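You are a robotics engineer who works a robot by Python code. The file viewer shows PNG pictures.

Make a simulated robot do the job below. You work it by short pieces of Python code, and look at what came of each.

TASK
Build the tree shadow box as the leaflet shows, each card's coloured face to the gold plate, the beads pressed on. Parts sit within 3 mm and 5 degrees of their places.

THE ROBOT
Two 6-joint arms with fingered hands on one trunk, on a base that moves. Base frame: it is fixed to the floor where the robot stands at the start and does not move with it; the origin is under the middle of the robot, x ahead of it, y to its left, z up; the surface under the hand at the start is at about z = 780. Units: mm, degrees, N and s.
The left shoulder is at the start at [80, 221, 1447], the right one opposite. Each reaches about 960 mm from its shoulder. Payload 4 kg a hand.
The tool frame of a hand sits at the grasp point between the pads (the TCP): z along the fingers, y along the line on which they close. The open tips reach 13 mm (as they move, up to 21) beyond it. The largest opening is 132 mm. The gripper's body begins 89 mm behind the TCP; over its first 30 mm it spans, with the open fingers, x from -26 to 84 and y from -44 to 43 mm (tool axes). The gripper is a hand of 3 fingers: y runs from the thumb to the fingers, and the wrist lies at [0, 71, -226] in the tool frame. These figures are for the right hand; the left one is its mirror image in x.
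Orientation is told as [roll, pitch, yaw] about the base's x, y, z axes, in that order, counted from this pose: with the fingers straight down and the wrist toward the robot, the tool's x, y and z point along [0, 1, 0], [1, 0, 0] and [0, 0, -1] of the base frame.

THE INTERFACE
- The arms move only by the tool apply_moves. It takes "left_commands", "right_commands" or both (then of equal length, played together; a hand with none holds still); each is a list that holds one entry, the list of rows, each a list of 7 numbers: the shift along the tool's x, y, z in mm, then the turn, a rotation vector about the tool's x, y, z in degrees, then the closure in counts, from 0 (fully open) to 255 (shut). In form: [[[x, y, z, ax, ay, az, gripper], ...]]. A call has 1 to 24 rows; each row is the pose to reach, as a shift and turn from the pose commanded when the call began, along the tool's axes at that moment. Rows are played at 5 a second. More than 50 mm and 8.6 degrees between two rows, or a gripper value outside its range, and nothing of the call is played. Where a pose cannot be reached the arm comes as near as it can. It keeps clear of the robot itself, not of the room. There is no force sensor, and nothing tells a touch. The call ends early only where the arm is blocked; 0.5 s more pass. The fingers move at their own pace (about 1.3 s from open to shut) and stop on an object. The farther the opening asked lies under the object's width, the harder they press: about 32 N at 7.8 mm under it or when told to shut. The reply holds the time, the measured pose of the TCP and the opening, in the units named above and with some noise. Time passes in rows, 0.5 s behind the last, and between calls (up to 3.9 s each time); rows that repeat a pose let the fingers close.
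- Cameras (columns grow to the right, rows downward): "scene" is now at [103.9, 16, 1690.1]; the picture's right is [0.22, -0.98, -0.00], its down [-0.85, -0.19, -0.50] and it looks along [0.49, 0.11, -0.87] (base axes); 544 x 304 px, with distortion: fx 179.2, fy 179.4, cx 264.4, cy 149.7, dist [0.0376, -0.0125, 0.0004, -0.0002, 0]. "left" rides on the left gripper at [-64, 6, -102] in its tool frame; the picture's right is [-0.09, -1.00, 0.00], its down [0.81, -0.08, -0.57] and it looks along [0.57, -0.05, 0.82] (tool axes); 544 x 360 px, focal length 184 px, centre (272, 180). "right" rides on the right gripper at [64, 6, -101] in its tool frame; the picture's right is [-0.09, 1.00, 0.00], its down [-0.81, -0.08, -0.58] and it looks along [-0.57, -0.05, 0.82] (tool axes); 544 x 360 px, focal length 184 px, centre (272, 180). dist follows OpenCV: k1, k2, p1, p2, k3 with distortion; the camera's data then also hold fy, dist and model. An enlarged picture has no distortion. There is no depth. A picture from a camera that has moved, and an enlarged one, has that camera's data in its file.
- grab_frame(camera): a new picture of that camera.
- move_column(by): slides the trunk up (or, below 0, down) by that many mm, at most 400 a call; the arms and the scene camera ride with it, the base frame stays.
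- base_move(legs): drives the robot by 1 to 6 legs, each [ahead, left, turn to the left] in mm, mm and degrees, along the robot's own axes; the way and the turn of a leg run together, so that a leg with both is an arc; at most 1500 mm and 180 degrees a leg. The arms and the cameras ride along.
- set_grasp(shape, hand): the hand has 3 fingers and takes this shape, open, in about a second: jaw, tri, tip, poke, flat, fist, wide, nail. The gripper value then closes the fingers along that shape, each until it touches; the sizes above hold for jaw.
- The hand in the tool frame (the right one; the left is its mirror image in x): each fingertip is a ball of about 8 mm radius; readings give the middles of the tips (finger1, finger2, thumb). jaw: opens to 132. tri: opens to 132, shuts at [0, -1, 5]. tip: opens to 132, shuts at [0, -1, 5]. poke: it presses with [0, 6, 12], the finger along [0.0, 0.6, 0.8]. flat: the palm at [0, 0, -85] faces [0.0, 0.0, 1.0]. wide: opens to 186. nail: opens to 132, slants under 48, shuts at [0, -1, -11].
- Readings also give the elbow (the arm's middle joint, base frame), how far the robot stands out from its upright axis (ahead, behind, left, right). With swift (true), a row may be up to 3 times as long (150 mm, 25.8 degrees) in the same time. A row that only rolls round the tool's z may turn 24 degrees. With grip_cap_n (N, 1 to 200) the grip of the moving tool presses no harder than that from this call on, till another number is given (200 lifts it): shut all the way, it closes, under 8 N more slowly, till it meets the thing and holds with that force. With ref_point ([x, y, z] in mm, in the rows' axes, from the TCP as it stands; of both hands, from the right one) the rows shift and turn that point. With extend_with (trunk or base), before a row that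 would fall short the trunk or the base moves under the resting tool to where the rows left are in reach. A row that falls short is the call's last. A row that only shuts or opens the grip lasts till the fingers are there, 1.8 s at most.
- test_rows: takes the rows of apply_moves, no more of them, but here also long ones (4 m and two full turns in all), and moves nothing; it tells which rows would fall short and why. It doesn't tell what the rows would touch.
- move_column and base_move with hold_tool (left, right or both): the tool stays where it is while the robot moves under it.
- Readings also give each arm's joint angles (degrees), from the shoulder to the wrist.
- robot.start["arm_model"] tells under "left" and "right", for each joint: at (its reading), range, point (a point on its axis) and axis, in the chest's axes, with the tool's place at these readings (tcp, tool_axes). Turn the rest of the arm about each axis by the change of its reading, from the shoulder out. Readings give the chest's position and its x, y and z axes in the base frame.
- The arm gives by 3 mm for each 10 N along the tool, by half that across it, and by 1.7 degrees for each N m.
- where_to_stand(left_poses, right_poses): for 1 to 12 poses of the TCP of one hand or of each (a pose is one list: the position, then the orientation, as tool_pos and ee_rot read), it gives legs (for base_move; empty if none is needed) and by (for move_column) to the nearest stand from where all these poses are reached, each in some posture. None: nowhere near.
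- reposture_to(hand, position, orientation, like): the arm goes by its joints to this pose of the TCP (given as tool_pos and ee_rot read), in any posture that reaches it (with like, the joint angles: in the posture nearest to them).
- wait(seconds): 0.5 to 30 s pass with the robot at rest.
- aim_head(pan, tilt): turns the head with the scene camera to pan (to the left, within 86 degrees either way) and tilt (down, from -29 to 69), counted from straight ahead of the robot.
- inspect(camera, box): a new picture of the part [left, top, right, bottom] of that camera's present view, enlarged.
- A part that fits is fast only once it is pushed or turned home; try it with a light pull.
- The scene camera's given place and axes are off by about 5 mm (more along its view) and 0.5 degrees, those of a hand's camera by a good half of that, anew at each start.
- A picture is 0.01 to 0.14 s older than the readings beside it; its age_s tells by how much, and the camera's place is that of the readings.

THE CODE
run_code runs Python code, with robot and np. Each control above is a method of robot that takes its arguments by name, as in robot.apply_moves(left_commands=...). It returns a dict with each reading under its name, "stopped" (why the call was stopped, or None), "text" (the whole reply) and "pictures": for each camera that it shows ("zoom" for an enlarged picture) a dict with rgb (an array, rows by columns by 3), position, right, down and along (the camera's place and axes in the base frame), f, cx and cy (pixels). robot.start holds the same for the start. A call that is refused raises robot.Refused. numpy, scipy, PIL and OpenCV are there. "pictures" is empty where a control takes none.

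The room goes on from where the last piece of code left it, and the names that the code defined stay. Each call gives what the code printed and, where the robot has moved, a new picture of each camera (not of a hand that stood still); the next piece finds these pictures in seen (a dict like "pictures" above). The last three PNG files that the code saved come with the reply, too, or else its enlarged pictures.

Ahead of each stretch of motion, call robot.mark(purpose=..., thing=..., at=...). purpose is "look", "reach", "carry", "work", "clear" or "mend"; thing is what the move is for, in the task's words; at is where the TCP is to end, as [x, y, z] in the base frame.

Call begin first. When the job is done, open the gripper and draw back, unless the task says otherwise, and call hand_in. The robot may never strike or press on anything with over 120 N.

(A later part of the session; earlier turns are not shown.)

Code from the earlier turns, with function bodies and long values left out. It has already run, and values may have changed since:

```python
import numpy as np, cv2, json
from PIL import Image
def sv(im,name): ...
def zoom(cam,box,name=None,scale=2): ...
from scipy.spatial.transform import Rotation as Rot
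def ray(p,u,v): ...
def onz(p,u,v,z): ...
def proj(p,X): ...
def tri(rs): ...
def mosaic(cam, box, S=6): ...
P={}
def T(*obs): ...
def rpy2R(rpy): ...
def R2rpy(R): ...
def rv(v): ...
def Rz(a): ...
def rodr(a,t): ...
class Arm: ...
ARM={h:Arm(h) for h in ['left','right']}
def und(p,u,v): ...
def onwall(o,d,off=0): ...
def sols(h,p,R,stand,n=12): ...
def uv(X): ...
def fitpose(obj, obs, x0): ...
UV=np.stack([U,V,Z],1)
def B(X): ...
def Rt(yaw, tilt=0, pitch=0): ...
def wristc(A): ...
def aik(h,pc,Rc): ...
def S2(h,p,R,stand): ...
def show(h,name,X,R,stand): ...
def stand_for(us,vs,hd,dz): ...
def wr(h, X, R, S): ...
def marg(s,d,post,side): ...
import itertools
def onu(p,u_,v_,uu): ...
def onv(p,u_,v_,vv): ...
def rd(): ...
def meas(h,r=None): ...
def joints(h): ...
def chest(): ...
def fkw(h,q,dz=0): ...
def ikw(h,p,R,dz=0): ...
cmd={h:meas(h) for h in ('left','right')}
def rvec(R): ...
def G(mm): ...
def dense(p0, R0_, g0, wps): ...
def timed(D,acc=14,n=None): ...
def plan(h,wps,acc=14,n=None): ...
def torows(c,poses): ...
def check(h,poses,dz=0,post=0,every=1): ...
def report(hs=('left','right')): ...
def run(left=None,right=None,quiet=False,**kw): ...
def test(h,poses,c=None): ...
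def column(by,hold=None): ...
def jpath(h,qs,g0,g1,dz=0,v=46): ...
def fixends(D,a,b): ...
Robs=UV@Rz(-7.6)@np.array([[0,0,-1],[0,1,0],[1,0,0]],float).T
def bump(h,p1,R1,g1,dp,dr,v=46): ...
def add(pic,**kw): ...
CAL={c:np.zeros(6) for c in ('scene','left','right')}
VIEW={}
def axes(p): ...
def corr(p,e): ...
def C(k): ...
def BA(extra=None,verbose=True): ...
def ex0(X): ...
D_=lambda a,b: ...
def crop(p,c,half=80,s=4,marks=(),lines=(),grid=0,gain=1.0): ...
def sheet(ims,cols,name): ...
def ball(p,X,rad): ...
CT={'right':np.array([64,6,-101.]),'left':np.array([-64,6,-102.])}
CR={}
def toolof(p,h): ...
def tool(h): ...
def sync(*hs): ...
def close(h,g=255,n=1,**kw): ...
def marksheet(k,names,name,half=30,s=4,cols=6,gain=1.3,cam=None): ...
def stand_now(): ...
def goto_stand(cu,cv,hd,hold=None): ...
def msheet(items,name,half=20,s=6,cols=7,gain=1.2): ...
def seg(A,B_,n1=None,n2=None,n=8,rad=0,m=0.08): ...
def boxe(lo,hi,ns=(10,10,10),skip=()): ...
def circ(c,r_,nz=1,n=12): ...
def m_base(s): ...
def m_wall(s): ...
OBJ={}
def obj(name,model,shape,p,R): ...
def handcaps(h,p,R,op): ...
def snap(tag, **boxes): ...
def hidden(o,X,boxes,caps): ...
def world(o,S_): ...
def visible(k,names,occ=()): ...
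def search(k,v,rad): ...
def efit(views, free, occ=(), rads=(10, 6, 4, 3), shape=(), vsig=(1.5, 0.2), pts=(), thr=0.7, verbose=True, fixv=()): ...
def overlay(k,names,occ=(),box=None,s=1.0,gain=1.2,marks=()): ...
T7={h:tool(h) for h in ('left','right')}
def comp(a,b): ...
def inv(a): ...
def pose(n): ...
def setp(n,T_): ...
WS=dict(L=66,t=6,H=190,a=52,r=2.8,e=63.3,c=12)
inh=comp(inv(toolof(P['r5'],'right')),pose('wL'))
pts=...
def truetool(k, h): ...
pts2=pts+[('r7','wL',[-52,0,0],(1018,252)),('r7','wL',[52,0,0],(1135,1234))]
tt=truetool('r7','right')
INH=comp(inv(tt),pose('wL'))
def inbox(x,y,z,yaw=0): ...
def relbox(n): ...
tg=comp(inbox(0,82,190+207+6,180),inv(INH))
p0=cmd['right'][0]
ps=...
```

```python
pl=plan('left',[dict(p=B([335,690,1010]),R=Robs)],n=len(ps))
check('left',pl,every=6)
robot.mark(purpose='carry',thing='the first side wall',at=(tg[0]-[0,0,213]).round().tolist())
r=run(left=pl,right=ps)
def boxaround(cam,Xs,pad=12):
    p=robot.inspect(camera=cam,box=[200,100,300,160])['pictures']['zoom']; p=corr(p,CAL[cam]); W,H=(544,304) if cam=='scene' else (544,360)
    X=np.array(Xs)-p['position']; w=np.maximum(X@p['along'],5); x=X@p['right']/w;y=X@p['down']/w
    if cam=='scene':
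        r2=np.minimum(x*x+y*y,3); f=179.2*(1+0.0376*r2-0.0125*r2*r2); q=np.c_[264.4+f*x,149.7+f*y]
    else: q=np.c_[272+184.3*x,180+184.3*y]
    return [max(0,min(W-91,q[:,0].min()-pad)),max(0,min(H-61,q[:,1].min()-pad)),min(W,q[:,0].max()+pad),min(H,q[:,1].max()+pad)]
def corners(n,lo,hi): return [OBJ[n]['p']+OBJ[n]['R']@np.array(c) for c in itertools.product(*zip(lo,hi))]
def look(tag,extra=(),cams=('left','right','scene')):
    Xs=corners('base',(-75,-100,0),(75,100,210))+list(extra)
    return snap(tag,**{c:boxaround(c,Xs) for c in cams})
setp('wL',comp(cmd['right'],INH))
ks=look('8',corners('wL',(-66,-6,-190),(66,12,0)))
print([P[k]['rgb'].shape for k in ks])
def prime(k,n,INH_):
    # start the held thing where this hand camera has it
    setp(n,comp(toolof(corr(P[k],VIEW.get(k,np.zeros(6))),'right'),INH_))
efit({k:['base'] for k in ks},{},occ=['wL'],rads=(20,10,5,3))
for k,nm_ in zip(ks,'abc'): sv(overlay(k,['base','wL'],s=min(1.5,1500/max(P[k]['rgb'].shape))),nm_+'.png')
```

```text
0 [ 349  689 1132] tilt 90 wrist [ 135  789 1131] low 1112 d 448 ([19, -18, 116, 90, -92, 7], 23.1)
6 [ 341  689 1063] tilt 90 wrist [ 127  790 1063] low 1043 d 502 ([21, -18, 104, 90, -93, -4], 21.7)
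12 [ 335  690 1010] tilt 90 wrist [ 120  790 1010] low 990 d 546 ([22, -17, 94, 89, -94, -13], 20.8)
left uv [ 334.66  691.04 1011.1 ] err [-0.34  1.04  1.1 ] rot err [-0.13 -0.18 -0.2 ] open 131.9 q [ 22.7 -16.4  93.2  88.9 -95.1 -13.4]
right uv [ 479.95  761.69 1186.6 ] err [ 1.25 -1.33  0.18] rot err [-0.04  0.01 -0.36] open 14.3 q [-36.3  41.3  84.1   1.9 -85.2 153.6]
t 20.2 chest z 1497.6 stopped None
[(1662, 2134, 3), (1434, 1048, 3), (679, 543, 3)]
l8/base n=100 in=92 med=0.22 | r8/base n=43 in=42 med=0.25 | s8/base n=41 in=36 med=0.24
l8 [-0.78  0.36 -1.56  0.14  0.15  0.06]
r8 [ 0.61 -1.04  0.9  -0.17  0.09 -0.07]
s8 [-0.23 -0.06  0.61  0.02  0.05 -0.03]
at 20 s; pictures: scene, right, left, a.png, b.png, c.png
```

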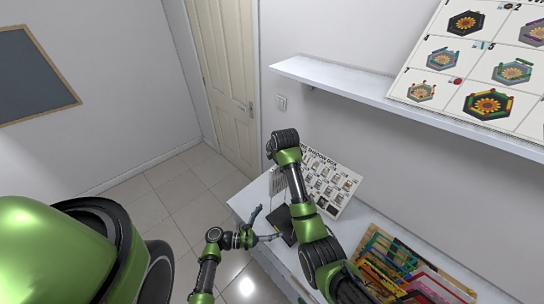

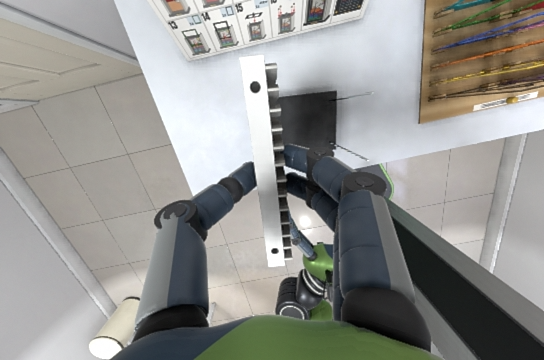

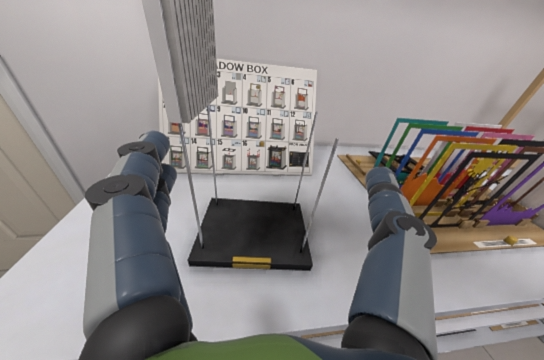

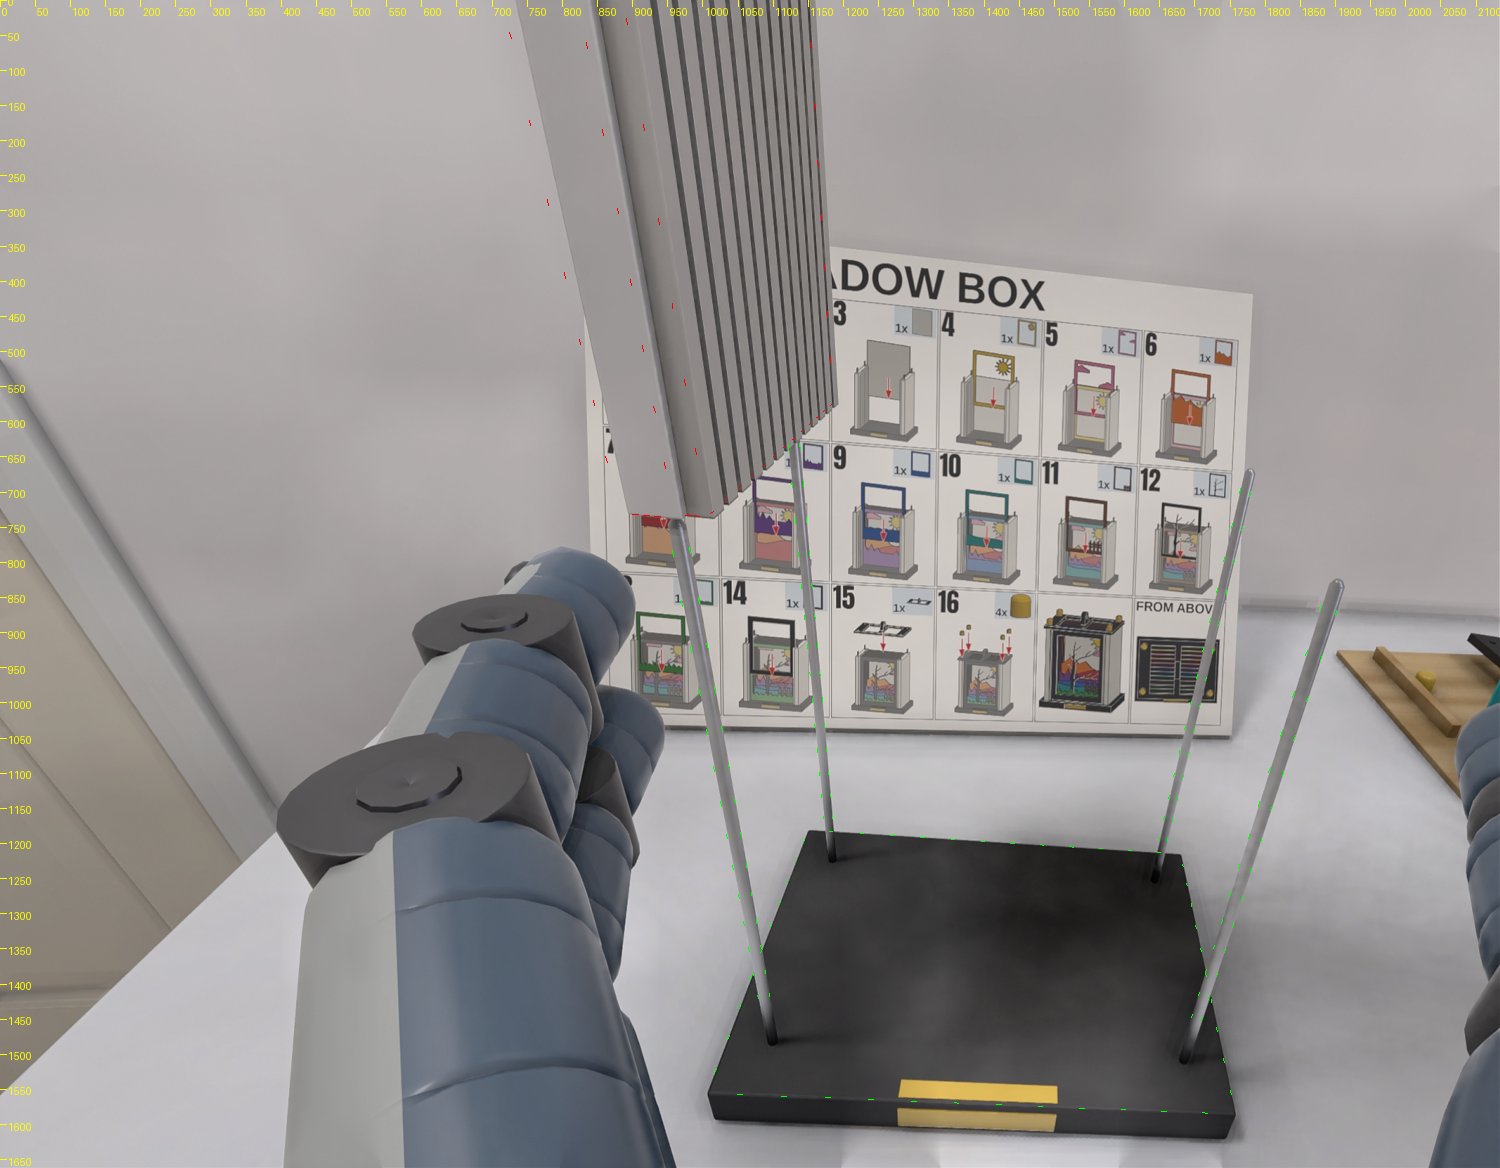

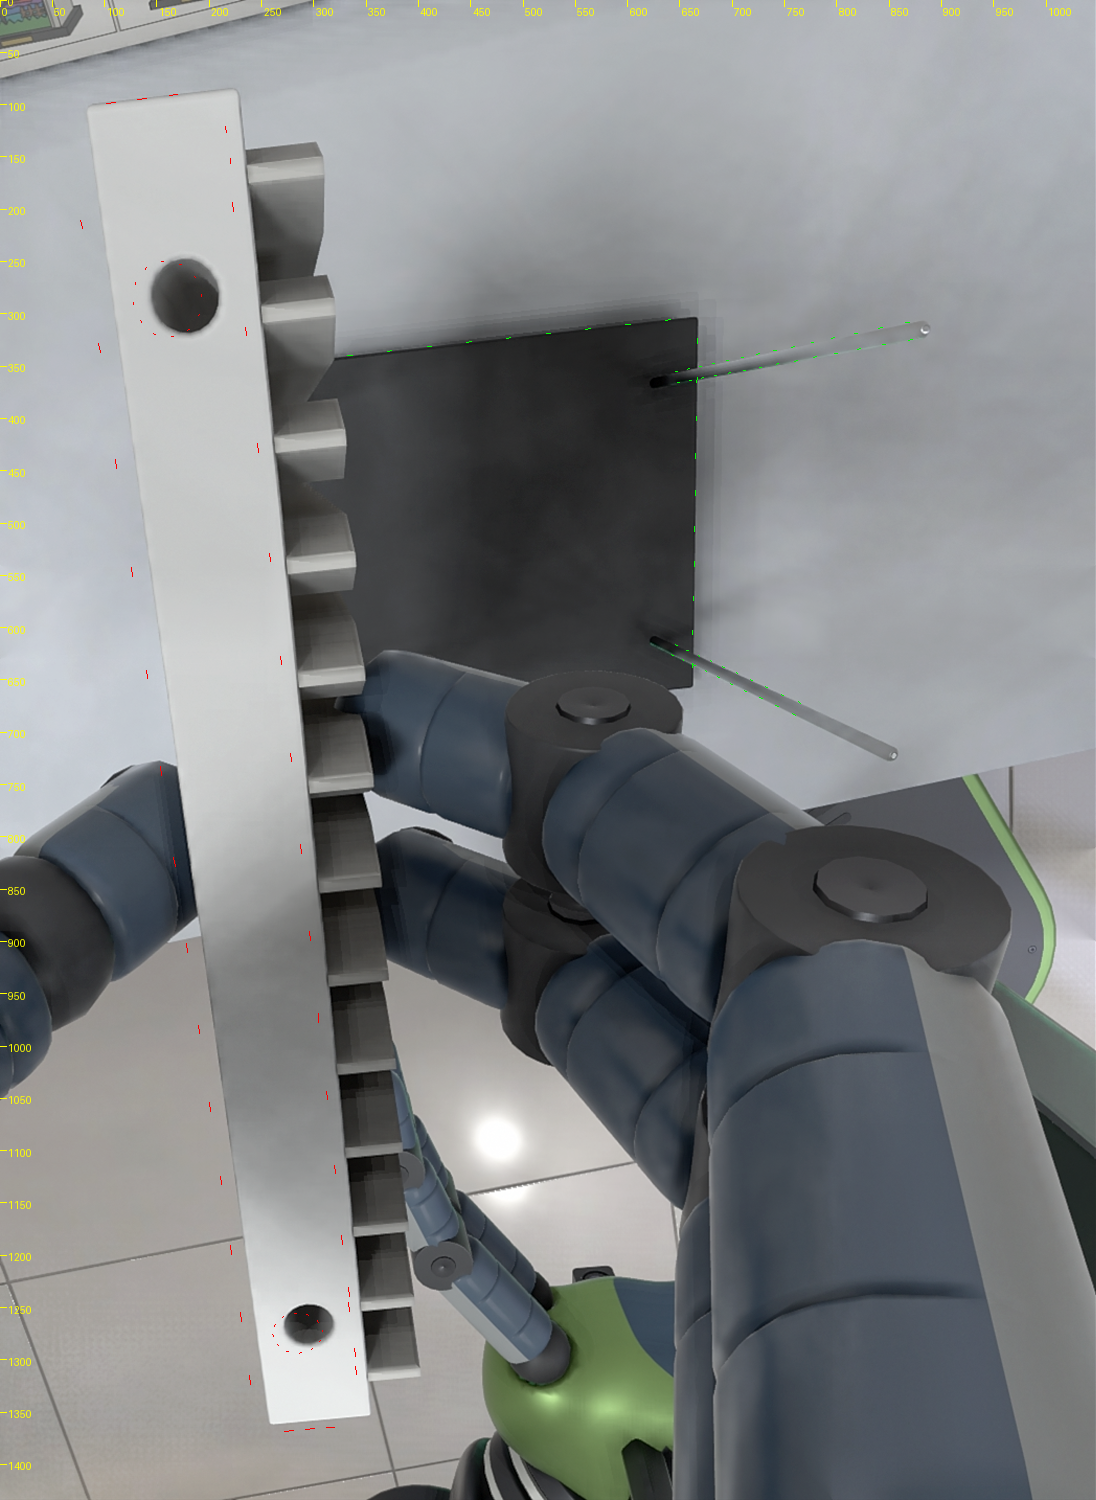

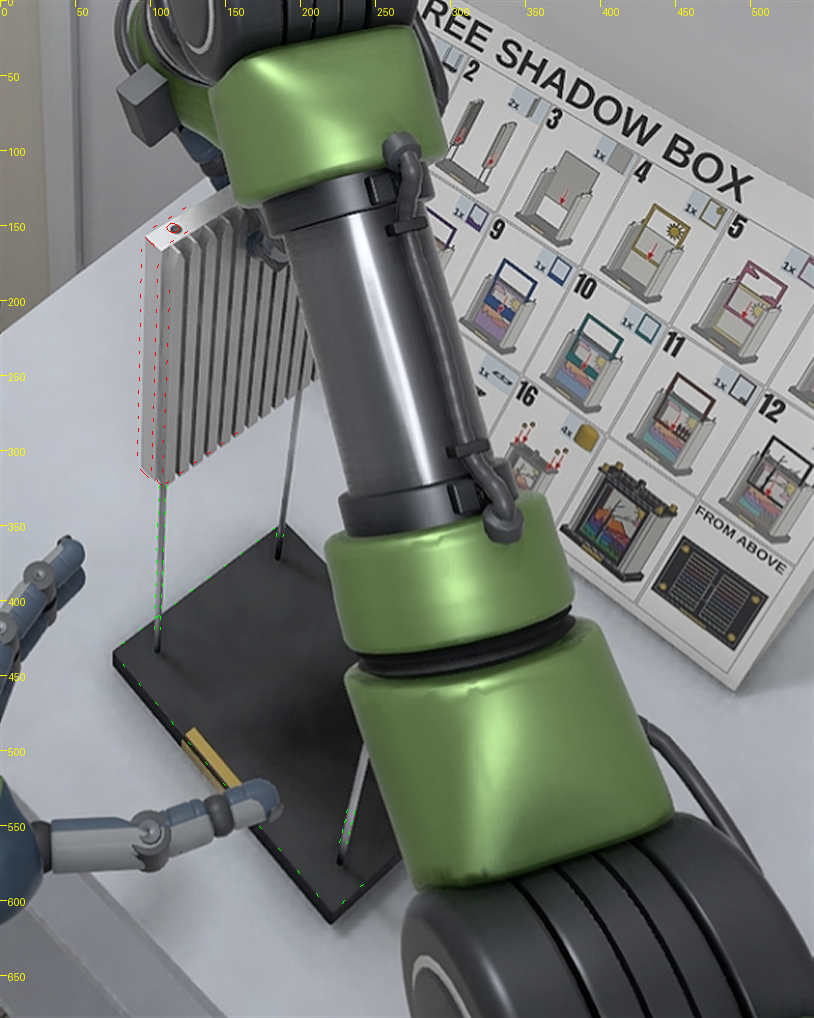

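```python
prime('r8','wL',INH)
efit({'r8':['wL']},{'wL':(1,(0.2,0.3,0.3))},fixv=['r8'],rads=(10,5,3))
efit({k:['base','wL'] for k in ks},{'wL':(3,1)},rads=(7,4,3,2.5))
def holes(n):
    T_=comp(inv(pose('base')),pose(n)); print('rel',*relbox(n))
    for z in (-190,0): print(z,[T_[0]+T_[1]@np.array([sx*52,0,z]) for sx in (-1,1)])
holes('wL')
sheet([overlay('l8',['base','wL'],box=(800,450,1250,850),s=2.5),overlay('s8',['base','wL'],box=(70,120,230,400),s=3.5)],2,'a.png')
```

```text
r8/wL n=58 in=48 med=0.32
r8 [ 0.61 -1.04  0.9  -0.17  0.09 -0.07]
wL [ 480.22  764.23 1202.03] [  0.07  -0.06 173.24] sd [0.06 0.02 0.11 0.2  0.16 0.03]
l8/base n=100 in=94 med=0.18 | l8/wL n=45 in=41 med=0.35 | r8/base n=46 in=42 med=0.26 | r8/wL n=58 in=46 med=0.27 | s8/base n=41 in=40 med=0.23 | s8/wL n=75 in=71 med=0.15
l8 [-0.78  0.47 -1.58  0.15  0.15  0.05]
r8 [ 1.05 -1.38  0.15 -0.23  0.02 -0.04]
s8 [ 0.19  0.63  0.69  0.04  0.03 -0.01]
wL [ 480.53  763.86 1202.83] [ -0.07   0.15 173.17] sd [0.36 0.24 0.25 0.07 0.08 0.06]
rel [  0.6   80.34 402.69] [ -0.07   0.15 179.88]
-190 [array([ 53.09,  80.46, 212.82]), array([-50.91,  80.68, 212.55])]
0 [array([ 52.6 ,  80.22, 402.82]), array([-51.4 ,  80.45, 402.55])]
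at 20 s; pictures: none, as the robot has not moved
```

```python
def retool(k,n):
    global INH
    tt=truetool(k,'right'); INH=comp(inv(tt),pose(n)); print('tool vs cmd',UV.T@(tt[0]-cmd['right'][0]),UV.T@rvec(tt[1]@cmd['right'][1].T),'inh',INH[0]); cmd['right']=tt
retool('r8','wL')
tg=comp(inbox(0,82,190+209,180),inv(INH))
r=run(right=plan('right',[dict(p=tg[0],R=tg[1],v=3)],acc=5))
def refit(tag,n,lo,hi,prev,others=('base',),rads=(6,4,2.5),cams=('left','right','scene')):
    setp(n,comp(cmd['right'],INH)); ks=look(tag,corners(n,lo,hi),cams)
    for k in ks: VIEW[k]=VIEW.get(k[0]+prev,np.zeros(6)).copy()
    efit({k:list(others) for k in ks},{},occ=[n],rads=(10,5,3),verbose=False)
    prime('r'+tag,n,INH)
    efit({'r'+tag:[n]},{n:(1,(0.2,0.3,0.3))},fixv=['r'+tag],rads=(10,5,3),verbose=False)
    efit({k:list(others)+[n] for k in ks},{n:(3,1)},rads=rads)
    return ks
ks=refit('9','wL',(-66,-6,-190),(66,12,0),'8'); holes('wL')
sheet([overlay('l9',['base','wL'],box=(800,450,1250,850),s=2.2),overlay('s9',['base','wL'],box=(70,120,230,400),s=3)],2,'a.png')
```

```text
tool vs cmd [ 0.4  -1.8  -0.02] [-0.01 -0.05 -0.14] inh [  5.32  -2.13 -15.68]
right uv [ 478.77  764.28 1183.  ] err [0.11 1.35 0.28] rot err [ 0.   -0.19 -0.35] open 14.2 q [-36.5  41.1  83.6   1.8 -84.6 153.7]
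t 21.2 chest z 1497.6 stopped None
l9/base n=99 in=92 med=0.22 | l9/wL n=36 in=32 med=0.36 | r9/base n=47 in=44 med=0.18 | r9/wL n=57 in=45 med=0.33 | s9/base n=37 in=36 med=0.22 | s9/wL n=75 in=74 med=0.22
l9 [-0.82  0.35 -1.66  0.14  0.16  0.05]
r9 [ 2.63 -1.72  0.17 -0.22  0.18  0.04]
s9 [0.5  1.49 0.82 0.07 0.01 0.  ]
wL [ 479.89  765.83 1197.47] [  0.07  -0.02 173.14] sd [0.36 0.24 0.29 0.09 0.11 0.06]
rel [ -0.26  82.22 397.33] [  0.07  -0.02 179.85]
-190 [array([ 51.67,  81.85, 207.32]), array([-52.33,  82.11, 207.35])]
0 [array([ 51.74,  82.08, 397.32]), array([-52.26,  82.35, 397.35])]
at 21 s; pictures: scene, right, a.png
```

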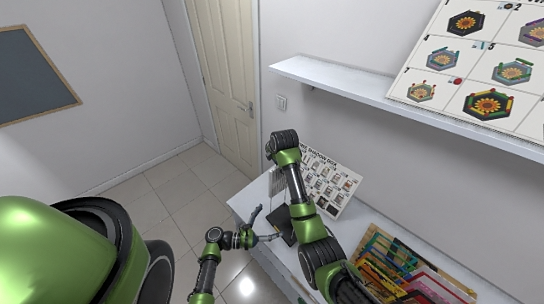

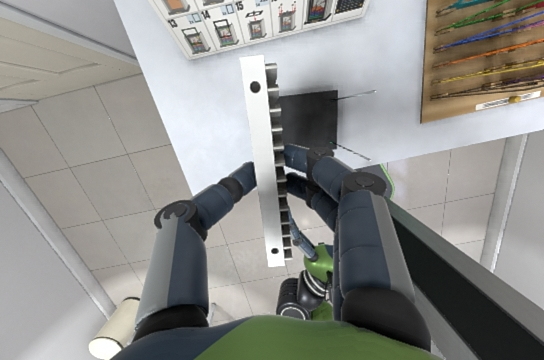

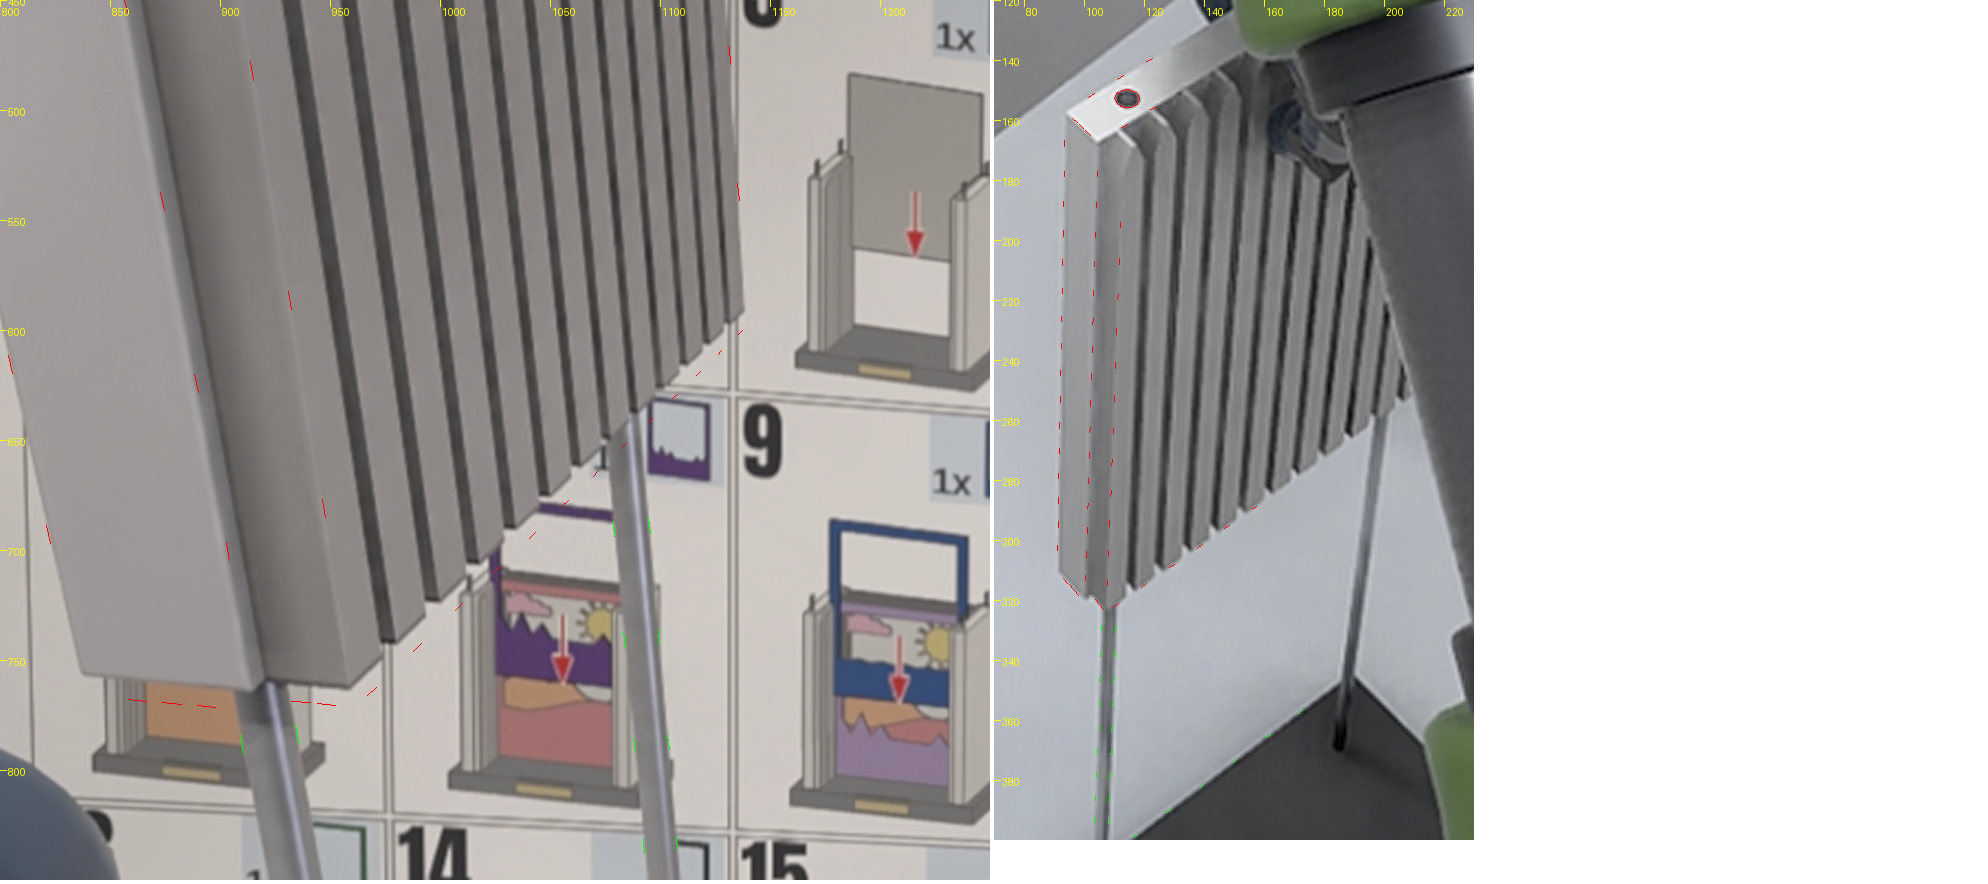

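```python
def setview(k,pos,M):
    M0=axes(P[k]); e=np.r_[M0.T@(pos-P[k]['position']),rvec(M0.T@M)]; VIEW[k]=e-CAL[P[k]['cam']]
def camof(T_,h):
    p=dict(position=T_[0]+T_[1]@CT[h]); M=T_[1]@CR[h]; p['right'],p['down'],p['along']=M.T; c=corr(p,CAL[h]); return c['position'],axes(c)
def truetool(k,h):
    c=C(k); M=axes(c)@rv(CAL[h][3:]).T; pos=c['position']-M@CAL[h][:3]; R=M@CR[h].T; return pos-R@CT[h],R
def fitheld(ks,n,prev,others=('base',),rads=(7,4,2.5),sig=(2,0.6),**kw):
    setp(n,comp(cmd['right'],INH))
    for k in ks:
        if k[0]=='r': setview(k,*camof(cmd['right'],'right'))
        elif prev and k[0]+prev in P: c=C(k[0]+prev); setview(k,c['position'],axes(c))
    efit({k:list(others) for k in ks if k[0]!='r'},{},occ=[n],rads=(10,5,3),verbose=False)
    efit({k:list(others)+[n] for k in ks},{n:sig},rads=rads,**kw)
fitheld(ks,'wL','8'); holes('wL')
print('reported camera minus fit',[UV.T@(corr(P[k],CAL[P[k]['cam']])['position']-C(k)['position']) for k in ['r7','r8','r9','l7','l8','l9']])
sheet([overlay('l9',['base','wL'],box=(800,450,1250,850),s=2.2),overlay('s9',['base','wL'],box=(70,120,230,400),s=3)],2,'a.png')
```

```text
l9/base n=99 in=92 med=0.18 | l9/wL n=44 in=40 med=0.31 | r9/base n=47 in=44 med=0.17 | r9/wL n=57 in=45 med=0.33 | s9/base n=37 in=36 med=0.25 | s9/wL n=75 in=74 med=0.20
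l9 [-0.73  0.51 -1.56  0.16  0.14  0.05]
r9 [ 2.95 -0.98 -1.28 -0.21  0.12 -0.04]
s9 [ 0.16  0.12  0.39  0.03  0.03 -0.01]
wL [ 479.66  765.71 1199.11] [  0.04   0.02 173.18] sd [0.34 0.22 0.25 0.07 0.08 0.06]
rel [ -0.48  82.06 398.97] [  0.04   0.02 179.89]
-190 [array([ 51.58,  81.82, 208.98]), array([-52.42,  82.03, 208.95])]
0 [array([ 51.52,  81.96, 398.98]), array([-52.48,  82.17, 398.95])]
reported camera minus fit [array([-0.82,  1.57, -0.15]), array([-0.99,  1.31,  0.59]), array([-0.67,  3.16, -0.92]), array([ 0.97, -1.92,  0.84]), array([ 1.44, -1.03, -0.45]), array([ 1.45, -0.98, -0.4 ])]
at 21 s; pictures: a.png
```

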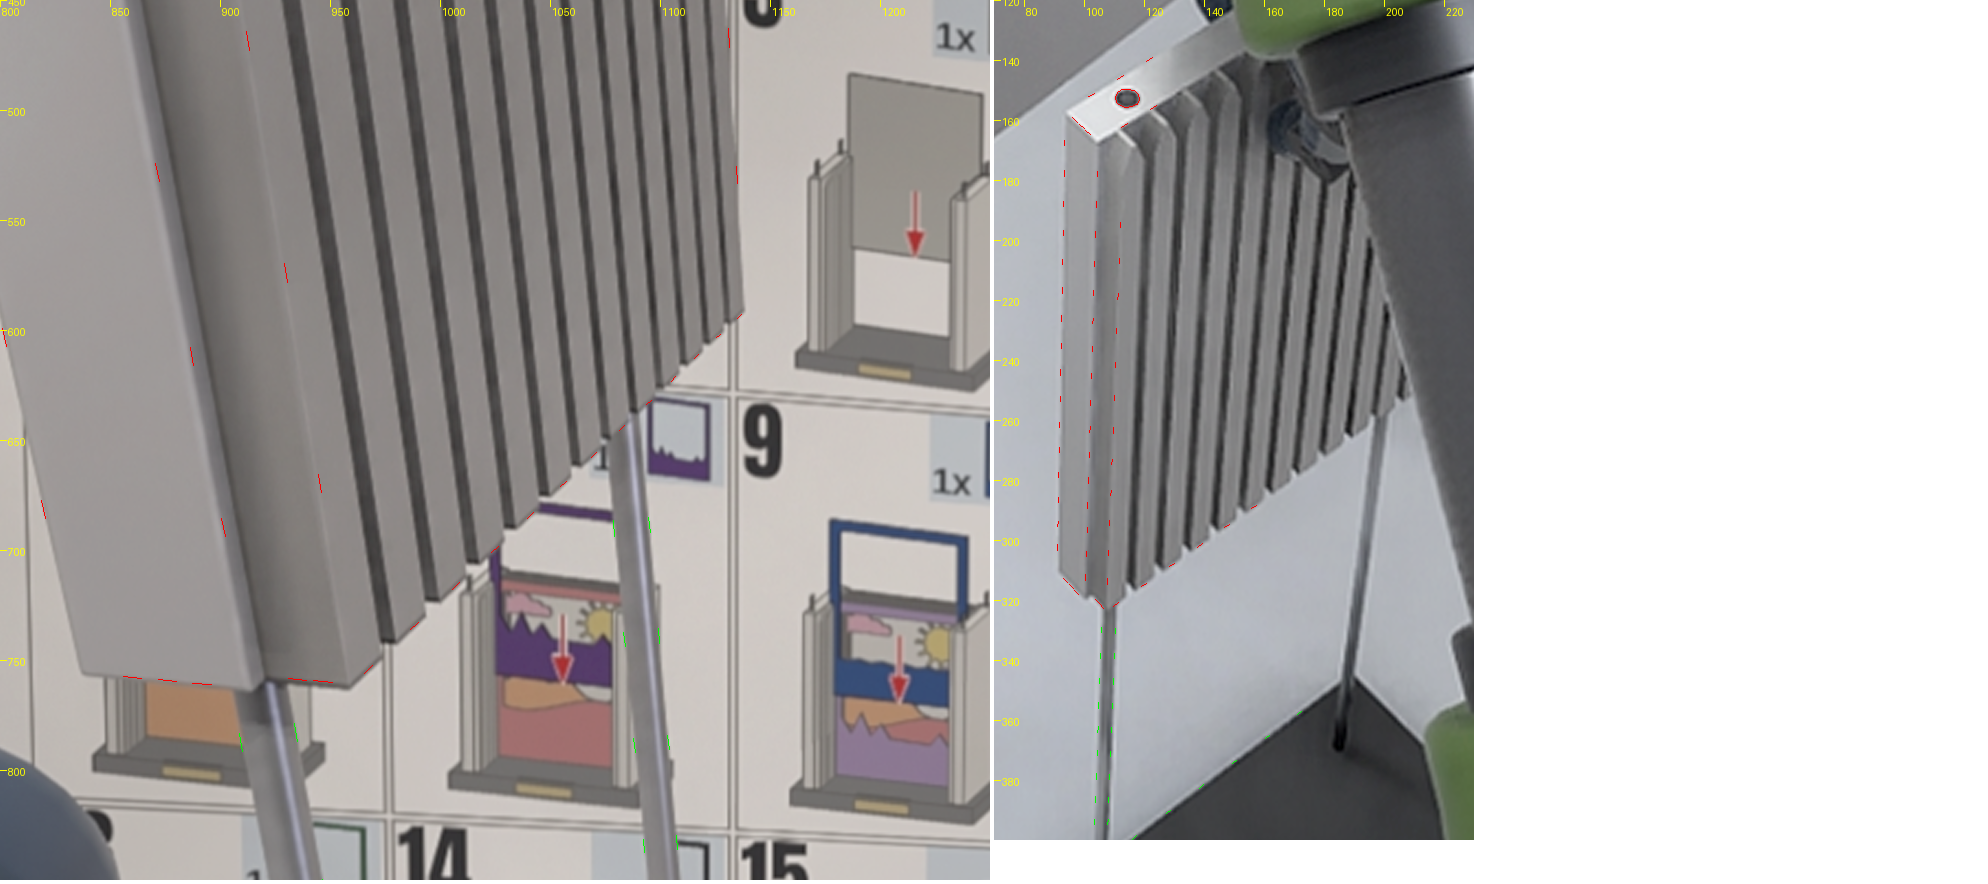

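```python
retool('r9','wL')
tg=comp(inbox(0,82,190+184,180),inv(INH))
r=run(right=plan('right',[dict(p=cmd['right'][0]+[0.35,-0.1,-1.5],R=tg[1],v=3,r=0.5),dict(p=tg[0],R=tg[1],v=5)],acc=4))
setp('wL',comp(cmd['right'],INH)); ks=look('10',corners('wL',(-66,-6,-190),(66,12,0)))
fitheld(ks,'wL','9'); holes('wL')
sheet([overlay('l10',['base','wL'],box=(700,450,1250,1000),s=1.8),overlay('s10',['base','wL'],box=(60,120,230,400),s=3)],2,'a.png')
```

```text
tool vs cmd [-0.49  0.13  0.01] [ 0.01 -0.14 -0.11] inh [  5.36  -2.13 -15.62]
right uv [ 479.36  764.01 1157.5 ] err [ 0.71  1.07 -0.26] rot err [-0.07 -0.16  0.26] open 14.3 q [-36.3  39.4  82.2   2.3 -81.6 153. ]
t 23.0 chest z 1497.6 stopped None
l10/base n=95 in=86 med=0.22 | l10/wL n=50 in=43 med=0.30 | r10/base n=43 in=42 med=0.20 | r10/wL n=57 in=44 med=0.34 | s10/base n=36 in=36 med=0.30 | s10/wL n=75 in=72 med=0.20
l10 [-0.89  0.48 -1.62  0.15  0.16  0.05]
r10 [ 1.28 -0.64 -0.81 -0.16  0.03 -0.03]
s10 [0.61 0.95 0.59 0.07 0.01 0.  ]
wL [ 480.53  765.78 1173.93] [  0.03   0.05 173.66] sd [0.32 0.21 0.28 0.06 0.09 0.06]
rel [  0.38  82.24 373.79] [   0.03    0.05 -179.63]
-190 [array([ 52.56,  82.46, 183.84]), array([-51.44,  81.8 , 183.74])]
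0 [array([ 52.38,  82.57, 373.84]), array([-51.62,  81.91, 373.74])]
at 23 s; pictures: scene, right, a.png
```

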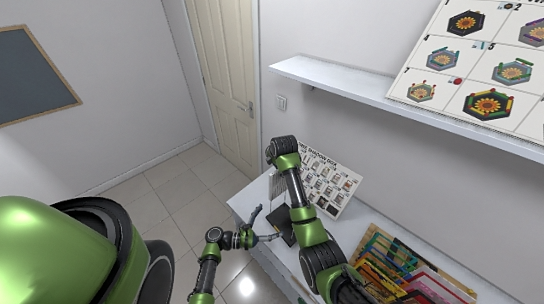

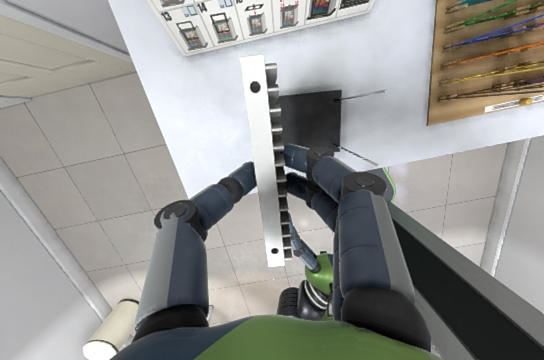

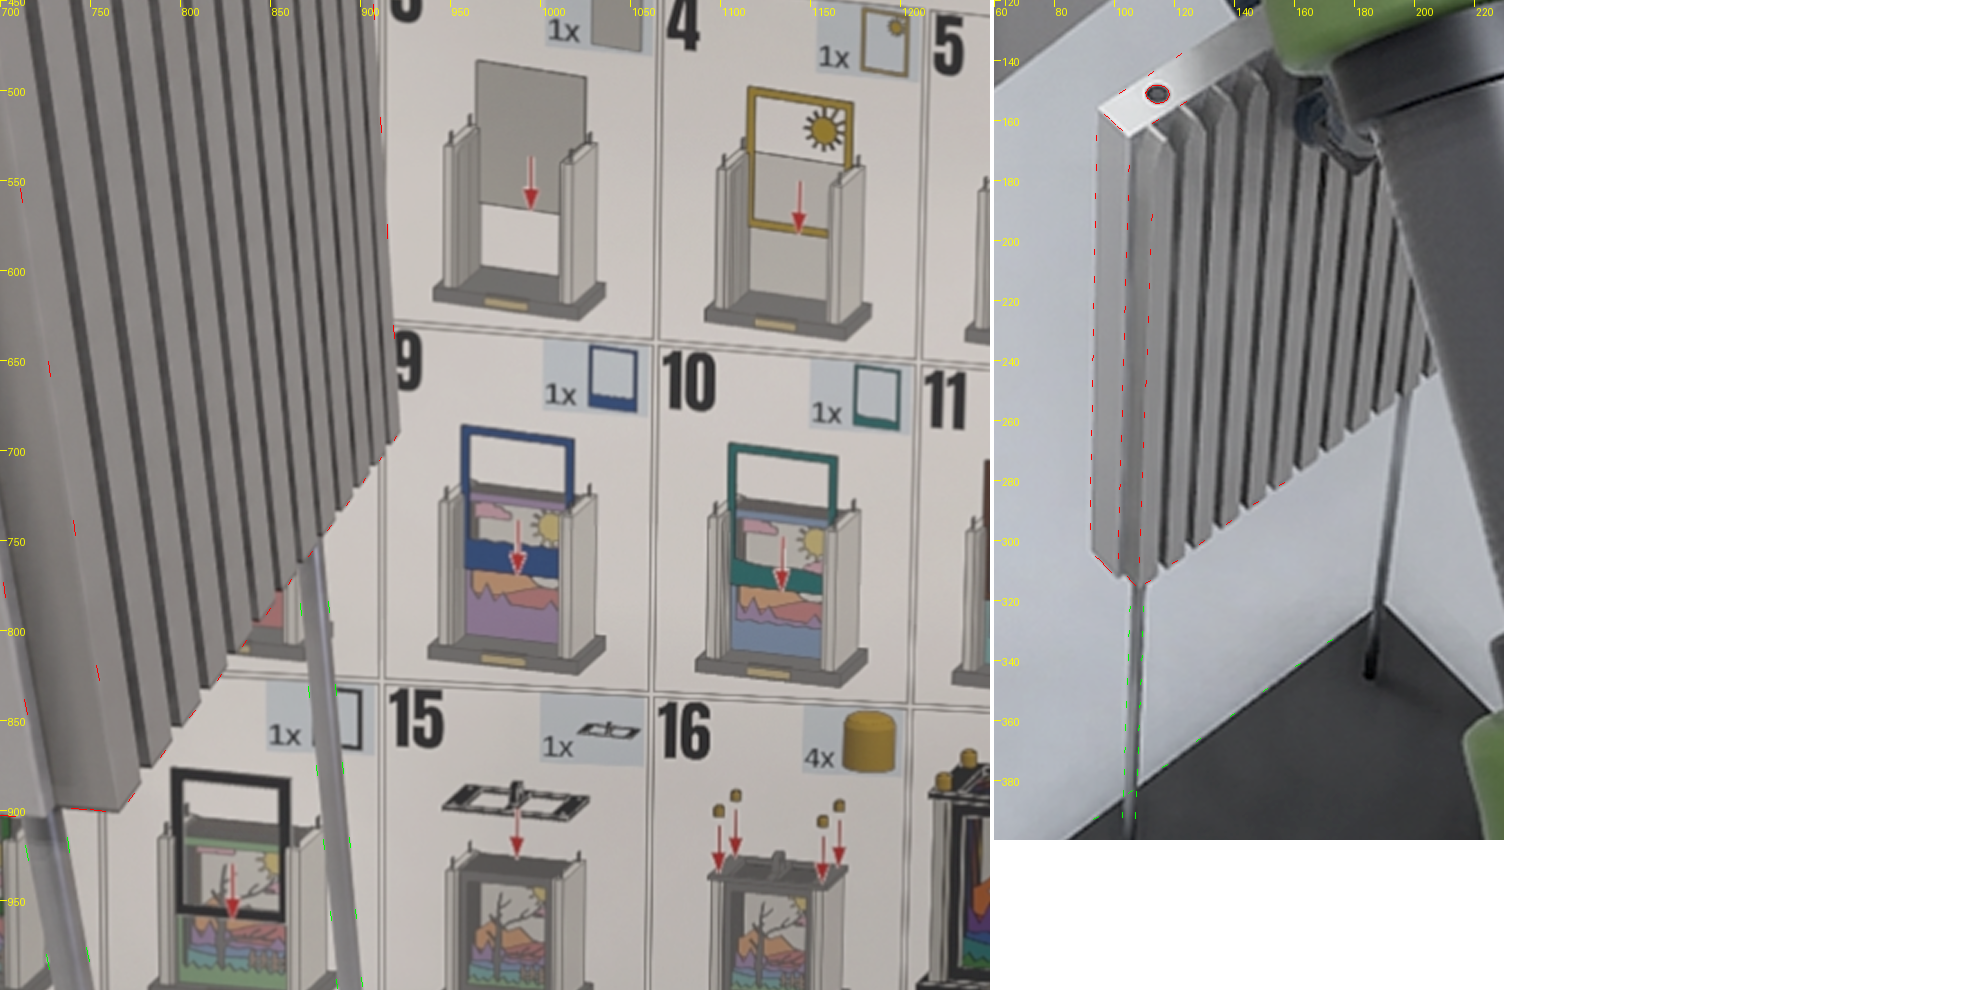

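```python
tg=comp(inbox(-0.2,81.9,190+0.5,179.85),inv(INH))
ps=plan('right',[dict(p=tg[0]+[0,0,12],R=tg[1],v=20,r=5),dict(p=tg[0],v=6)],acc=6)
r=run(right=ps)
setp('wL',comp(cmd['right'],INH)); ks=look('11',corners('wL',(-66,-6,-190),(66,12,0)))
fitheld(ks,'wL','10'); holes('wL')
sheet([overlay('l11',['base','wL'],s=0.7),overlay('r11',['base','wL'],s=0.6)],2,'a.png')
```

```text
right uv [479.11 764.57 975.5 ] err [0.68 1.69 1.24] rot err [-0.06 -0.06  0.5 ] open 14.9 q [-36.4  32.7  62.7   2.6 -55.3 152. ]
t 25.9 chest z 1497.6 stopped None
l11/base n=65 in=56 med=0.23 | l11/wL n=97 in=80 med=0.42 | r11/base n=41 in=31 med=0.40 | r11/wL n=53 in=37 med=0.47 | s11/base n=13 in=13 med=0.49 | s11/wL n=72 in=71 med=0.19
l11 [-0.61 -0.3  -1.99  0.05  0.12  0.07]
r11 [ 1.16 -1.91 -0.14 -0.17  0.09  0.15]
s11 [ 0.1   0.95  0.32  0.05  0.01 -0.1 ]
wL [479.46 766.04 991.68] [  0.26   0.1  173.29] sd [0.14 0.09 0.35 0.05 0.08 0.04]
rel [ -0.71  82.37 191.54] [  0.26   0.1  180.  ]
-190 [array([51.6 , 81.5 ,  1.63]), array([-52.4 ,  81.5 ,   1.45])]
0 [array([ 51.29,  82.37, 191.63]), array([-52.71,  82.37, 191.45])]
at 26 s; pictures: scene, right
```

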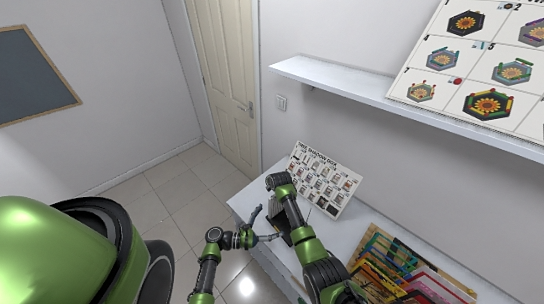

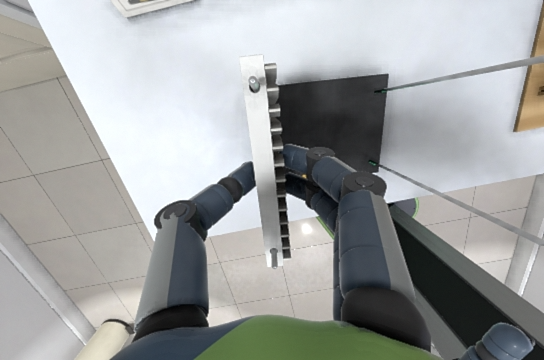

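```python
def sv(im,name):
    s=min(1,1900/max(im.shape[:2]))
    if s<1: im=cv2.resize(im,None,fx=s,fy=s,interpolation=cv2.INTER_AREA)
    Image.fromarray(im).save(name)
sheet([overlay('l11',['base','wL'],s=0.6),overlay('r11',['base','wL'],s=0.6)],2,'a.png')
stn=stand_now(); print(stn, 'shoulder',uv(chest()[0]+chest()[1]@ARM['right'].sh))
for dz in (50,140):
    st=(*stn,dz); print('dz',dz)
    for tl in (0,-10,-15):
        for z in (960,1000,1100,1175): show('right','near%d'%tl,[502,-35,z],Rt(90,tl),st)
        for z in (975,1190): show('right','Rw',[461,603,z],Rt(-96.7,tl),st)
```

```text
(np.float64(-31.319126193145603), np.float64(371.688528656048), 24.6) shoulder [ 129.53  201.64 1497.96]
dz 50
near0     [502 -35 960] d=511 [([49, 4, 102, -36, -87, -119], 27), ([49, 4, 102, 144, 87, 61], 20)]
near0     [ 502  -35 1000] d=488 [([49, 6, 107, -36, -93, -123], 22), ([49, 6, 107, 144, 93, 57], 20)]
near0     [ 502  -35 1100] d=440 [([49, 12, 117, -38, -106, -133], 9), ([49, 12, 117, 142, 106, 47], 9)]
near0     [ 502  -35 1175] d=417 [([49, 19, 122, -41, -115, -141], -1), ([49, 19, 122, 139, 115, 39], -1)]
Rw        [461 603 975] d=546 [([-21, 12, 94, 24, -74, 143], 29), ([-21, 12, 94, -156, 74, -37], 8)]
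Rw        [ 461  603 1190] d=465 [([-21, 27, 112, 24, -104, 156], 10), ([-21, 27, 112, -156, 104, -24], 7)]
near-10   [502 -35 960] d=486 [([52, -1, 107, -32, -79, -115], 35), ([52, -1, 107, 148, 79, 65], 15)]
near-10   [ 502  -35 1000] d=461 [([52, 0, 113, -31, -85, -119], 29), ([52, 0, 113, 149, 85, 61], 15)]
near-10   [ 502  -35 1100] d=409 [([52, 7, 123, -31, -100, -127], 15), ([52, 7, 123, 149, 100, 53], 15)]
near-10   [ 502  -35 1175] d=383 [([52, 15, 128, -33, -111, -135], 4), ([52, 15, 128, 147, 111, 45], 4)]
Rw        [461 603 975] d=569 [([-18, 16, 88, 32, -79, 143], 28), ([-18, 16, 88, -148, 79, -37], 16)]
Rw        [ 461  603 1190] d=490 [([-18, 30, 106, 33, -106, 160], 9), ([-18, 30, 106, -147, 106, -20], 9)]
near-15   [502 -35 960] d=476 [([53, -4, 110, -29, -75, -113], 37), ([53, -4, 110, 151, 75, 67], 13)]
near-15   [ 502  -35 1000] d=450 [([53, -3, 115, -29, -81, -116], 32), ([53, -3, 115, 151, 81, 64], 12)]
near-15   [ 502  -35 1100] d=396 [([53, 4, 126, -28, -96, -125], 18), ([53, 4, 126, 152, 96, 55], 12)]
near-15   [ 502  -35 1175] d=368 [([53, 12, 131, -30, -108, -132], 7), ([53, 12, 131, 150, 108, 48], 7)]
Rw        [461 603 975] d=582 [([-16, 18, 84, 36, -81, 144], 28), ([-16, 18, 84, -144, 81, -36], 20)]
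Rw        [ 461  603 1190] d=504 [([-16, 31, 103, 37, -106, 163], 8), ([-16, 31, 103, -143, 106, -17], 8)]
dz 140
near0     [502 -35 960] d=571 [([49, 4, 87, -37, -75, -110], 39), ([49, 4, 87, 143, 75, 70], 21)]
near0     [ 502  -35 1000] d=543 [([49, 3, 94, -37, -81, -114], 34), ([49, 3, 94, 143, 81, 66], 20)]
near0     [ 502  -35 1100] d=482 [([49, 6, 108, -36, -94, -124], 20), ([49, 6, 108, 144, 94, 56], 20)]
near0     [ 502  -35 1175] d=446 [([49, 11, 116, -37, -104, -131], 11), ([49, 11, 116, 143, 104, 49], 11)]
Rw        [461 603 975] d=600 [([-21, 12, 80, 27, -61, 136], 36), ([-21, 12, 80, -153, 61, -44], 10)]
Rw        [ 461  603 1190] d=489 [([-21, 19, 107, 23, -92, 150], 21), ([-21, 19, 107, -157, 92, -30], 7)]
near-10   [502 -35 960] d=549 [([52, -2, 93, -34, -67, -107], 48), ([52, -2, 93, 146, 67, 73], 18)]
near-10   [ 502  -35 1000] d=520 [([52, -2, 100, -33, -72, -111], 42), ([52, -2, 100, 147, 72, 69], 16)]
near-10   [ 502  -35 1100] d=455 [([52, 1, 114, -31, -87, -119], 28), ([52, 1, 114, 149, 87, 61], 15)]
near-10   [ 502  -35 1175] d=416 [([52, 6, 122, -31, -98, -126], 17), ([52, 6, 122, 149, 98, 54], 15)]
Rw        [461 603 975] d=621 [([-18, 16, 73, 35, -66, 135], 37), ([-18, 16, 73, -145, 66, -45], 18)]
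Rw        [ 461  603 1190] d=514 [([-18, 22, 101, 32, -95, 154], 18), ([-18, 22, 101, -148, 95, -26], 15)]
near-15   [502 -35 960] d=541 [([53, -4, 95, -32, -62, -105], 52), ([53, -4, 95, 148, 62, 75], 16)]
near-15   [ 502  -35 1000] d=511 [([53, -5, 102, -31, -68, -109], 45), ([53, -5, 102, 149, 68, 71], 14)]
near-15   [ 502  -35 1100] d=444 [([53, -2, 116, -29, -82, -117], 30), ([53, -2, 116, 151, 82, 63], 12)]
near-15   [ 502  -35 1175] d=403 [([53, 3, 124, -28, -94, -124], 21), ([53, 3, 124, 152, 94, 56], 12)]
Rw        [461 603 975] d=634 [([-16, 18, 69, 39, -68, 134], 37), ([-16, 18, 69, -141, 68, -46], 22)]
Rw        [ 461  603 1190] d=527 [([-16, 23, 98, 36, -96, 155], 17), ([-16, 23, 98, -144, 96, -25], 19)]
at 26 s; pictures: a.png
```

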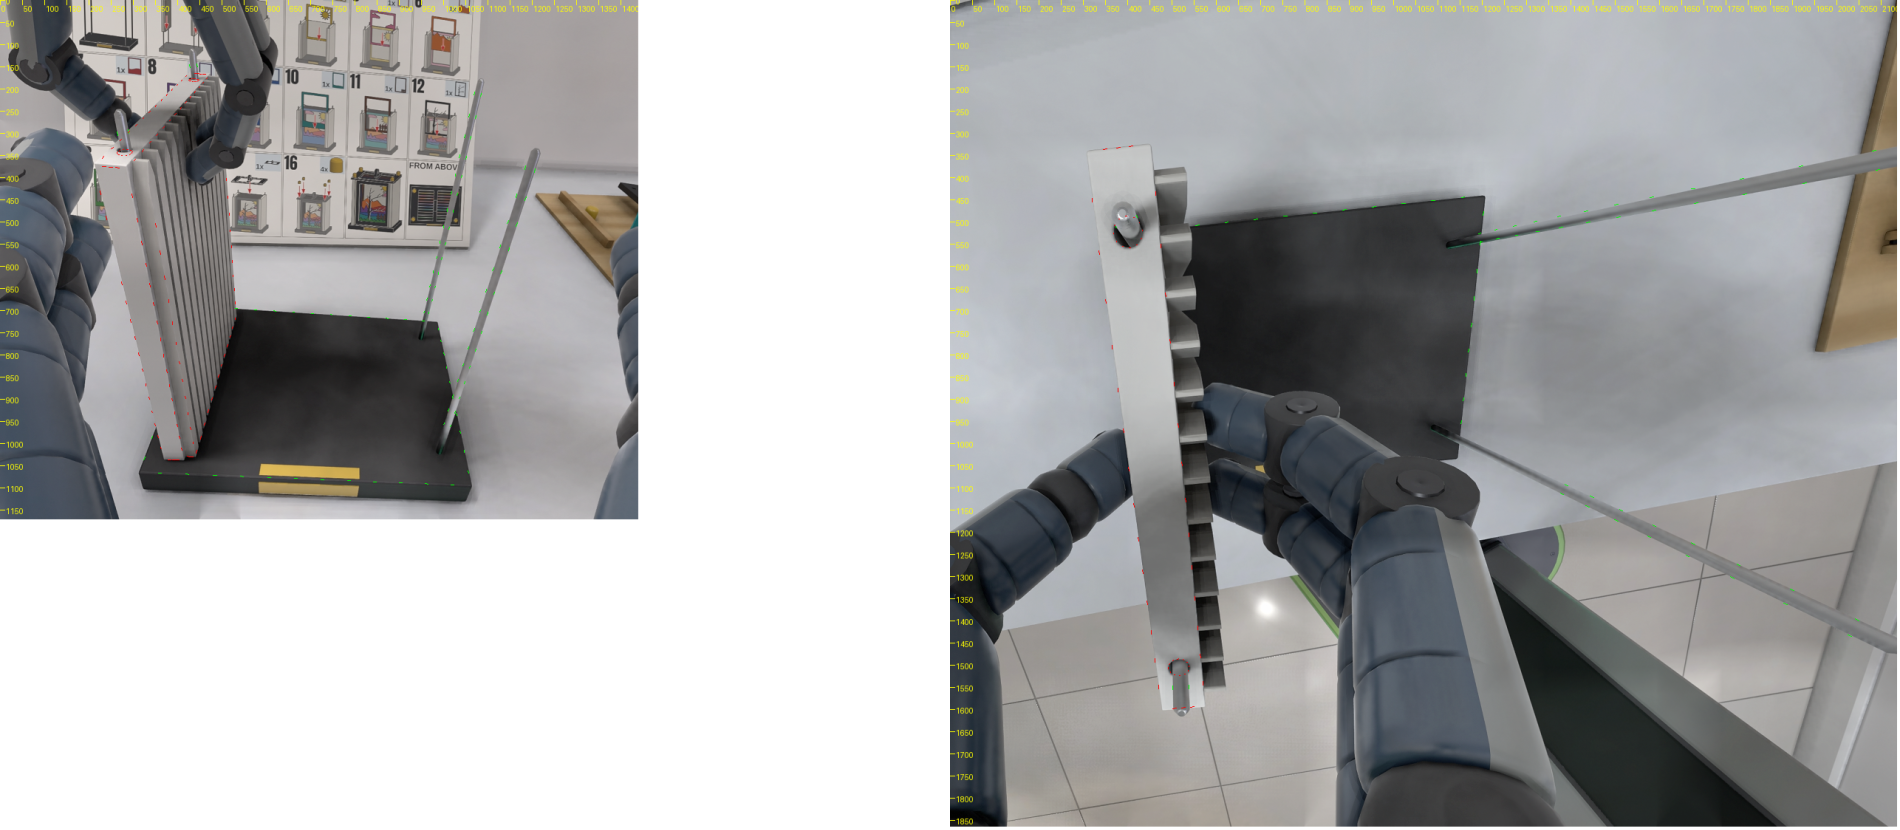

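```python
c=C('l11'); tt=truetool('r11','right')
lines=[]
for y in range(-70,71,10): lines.append((proj(c,[tt[0]+tt[1]@np.array([-12,y,z]) for z in (-50,20)]),'yellow' if y%50 else 'red'))
for z in range(-50,21,10): lines.append((proj(c,[tt[0]+tt[1]@np.array([-12,y,z]) for y in (-70,70)]),'yellow' if z else 'red'))
sv(crop(c,(370,240),(330,240),2.5,lines=lines,gain=1.4),'a.png')
```

```text
at 26 s; pictures: a.png
```

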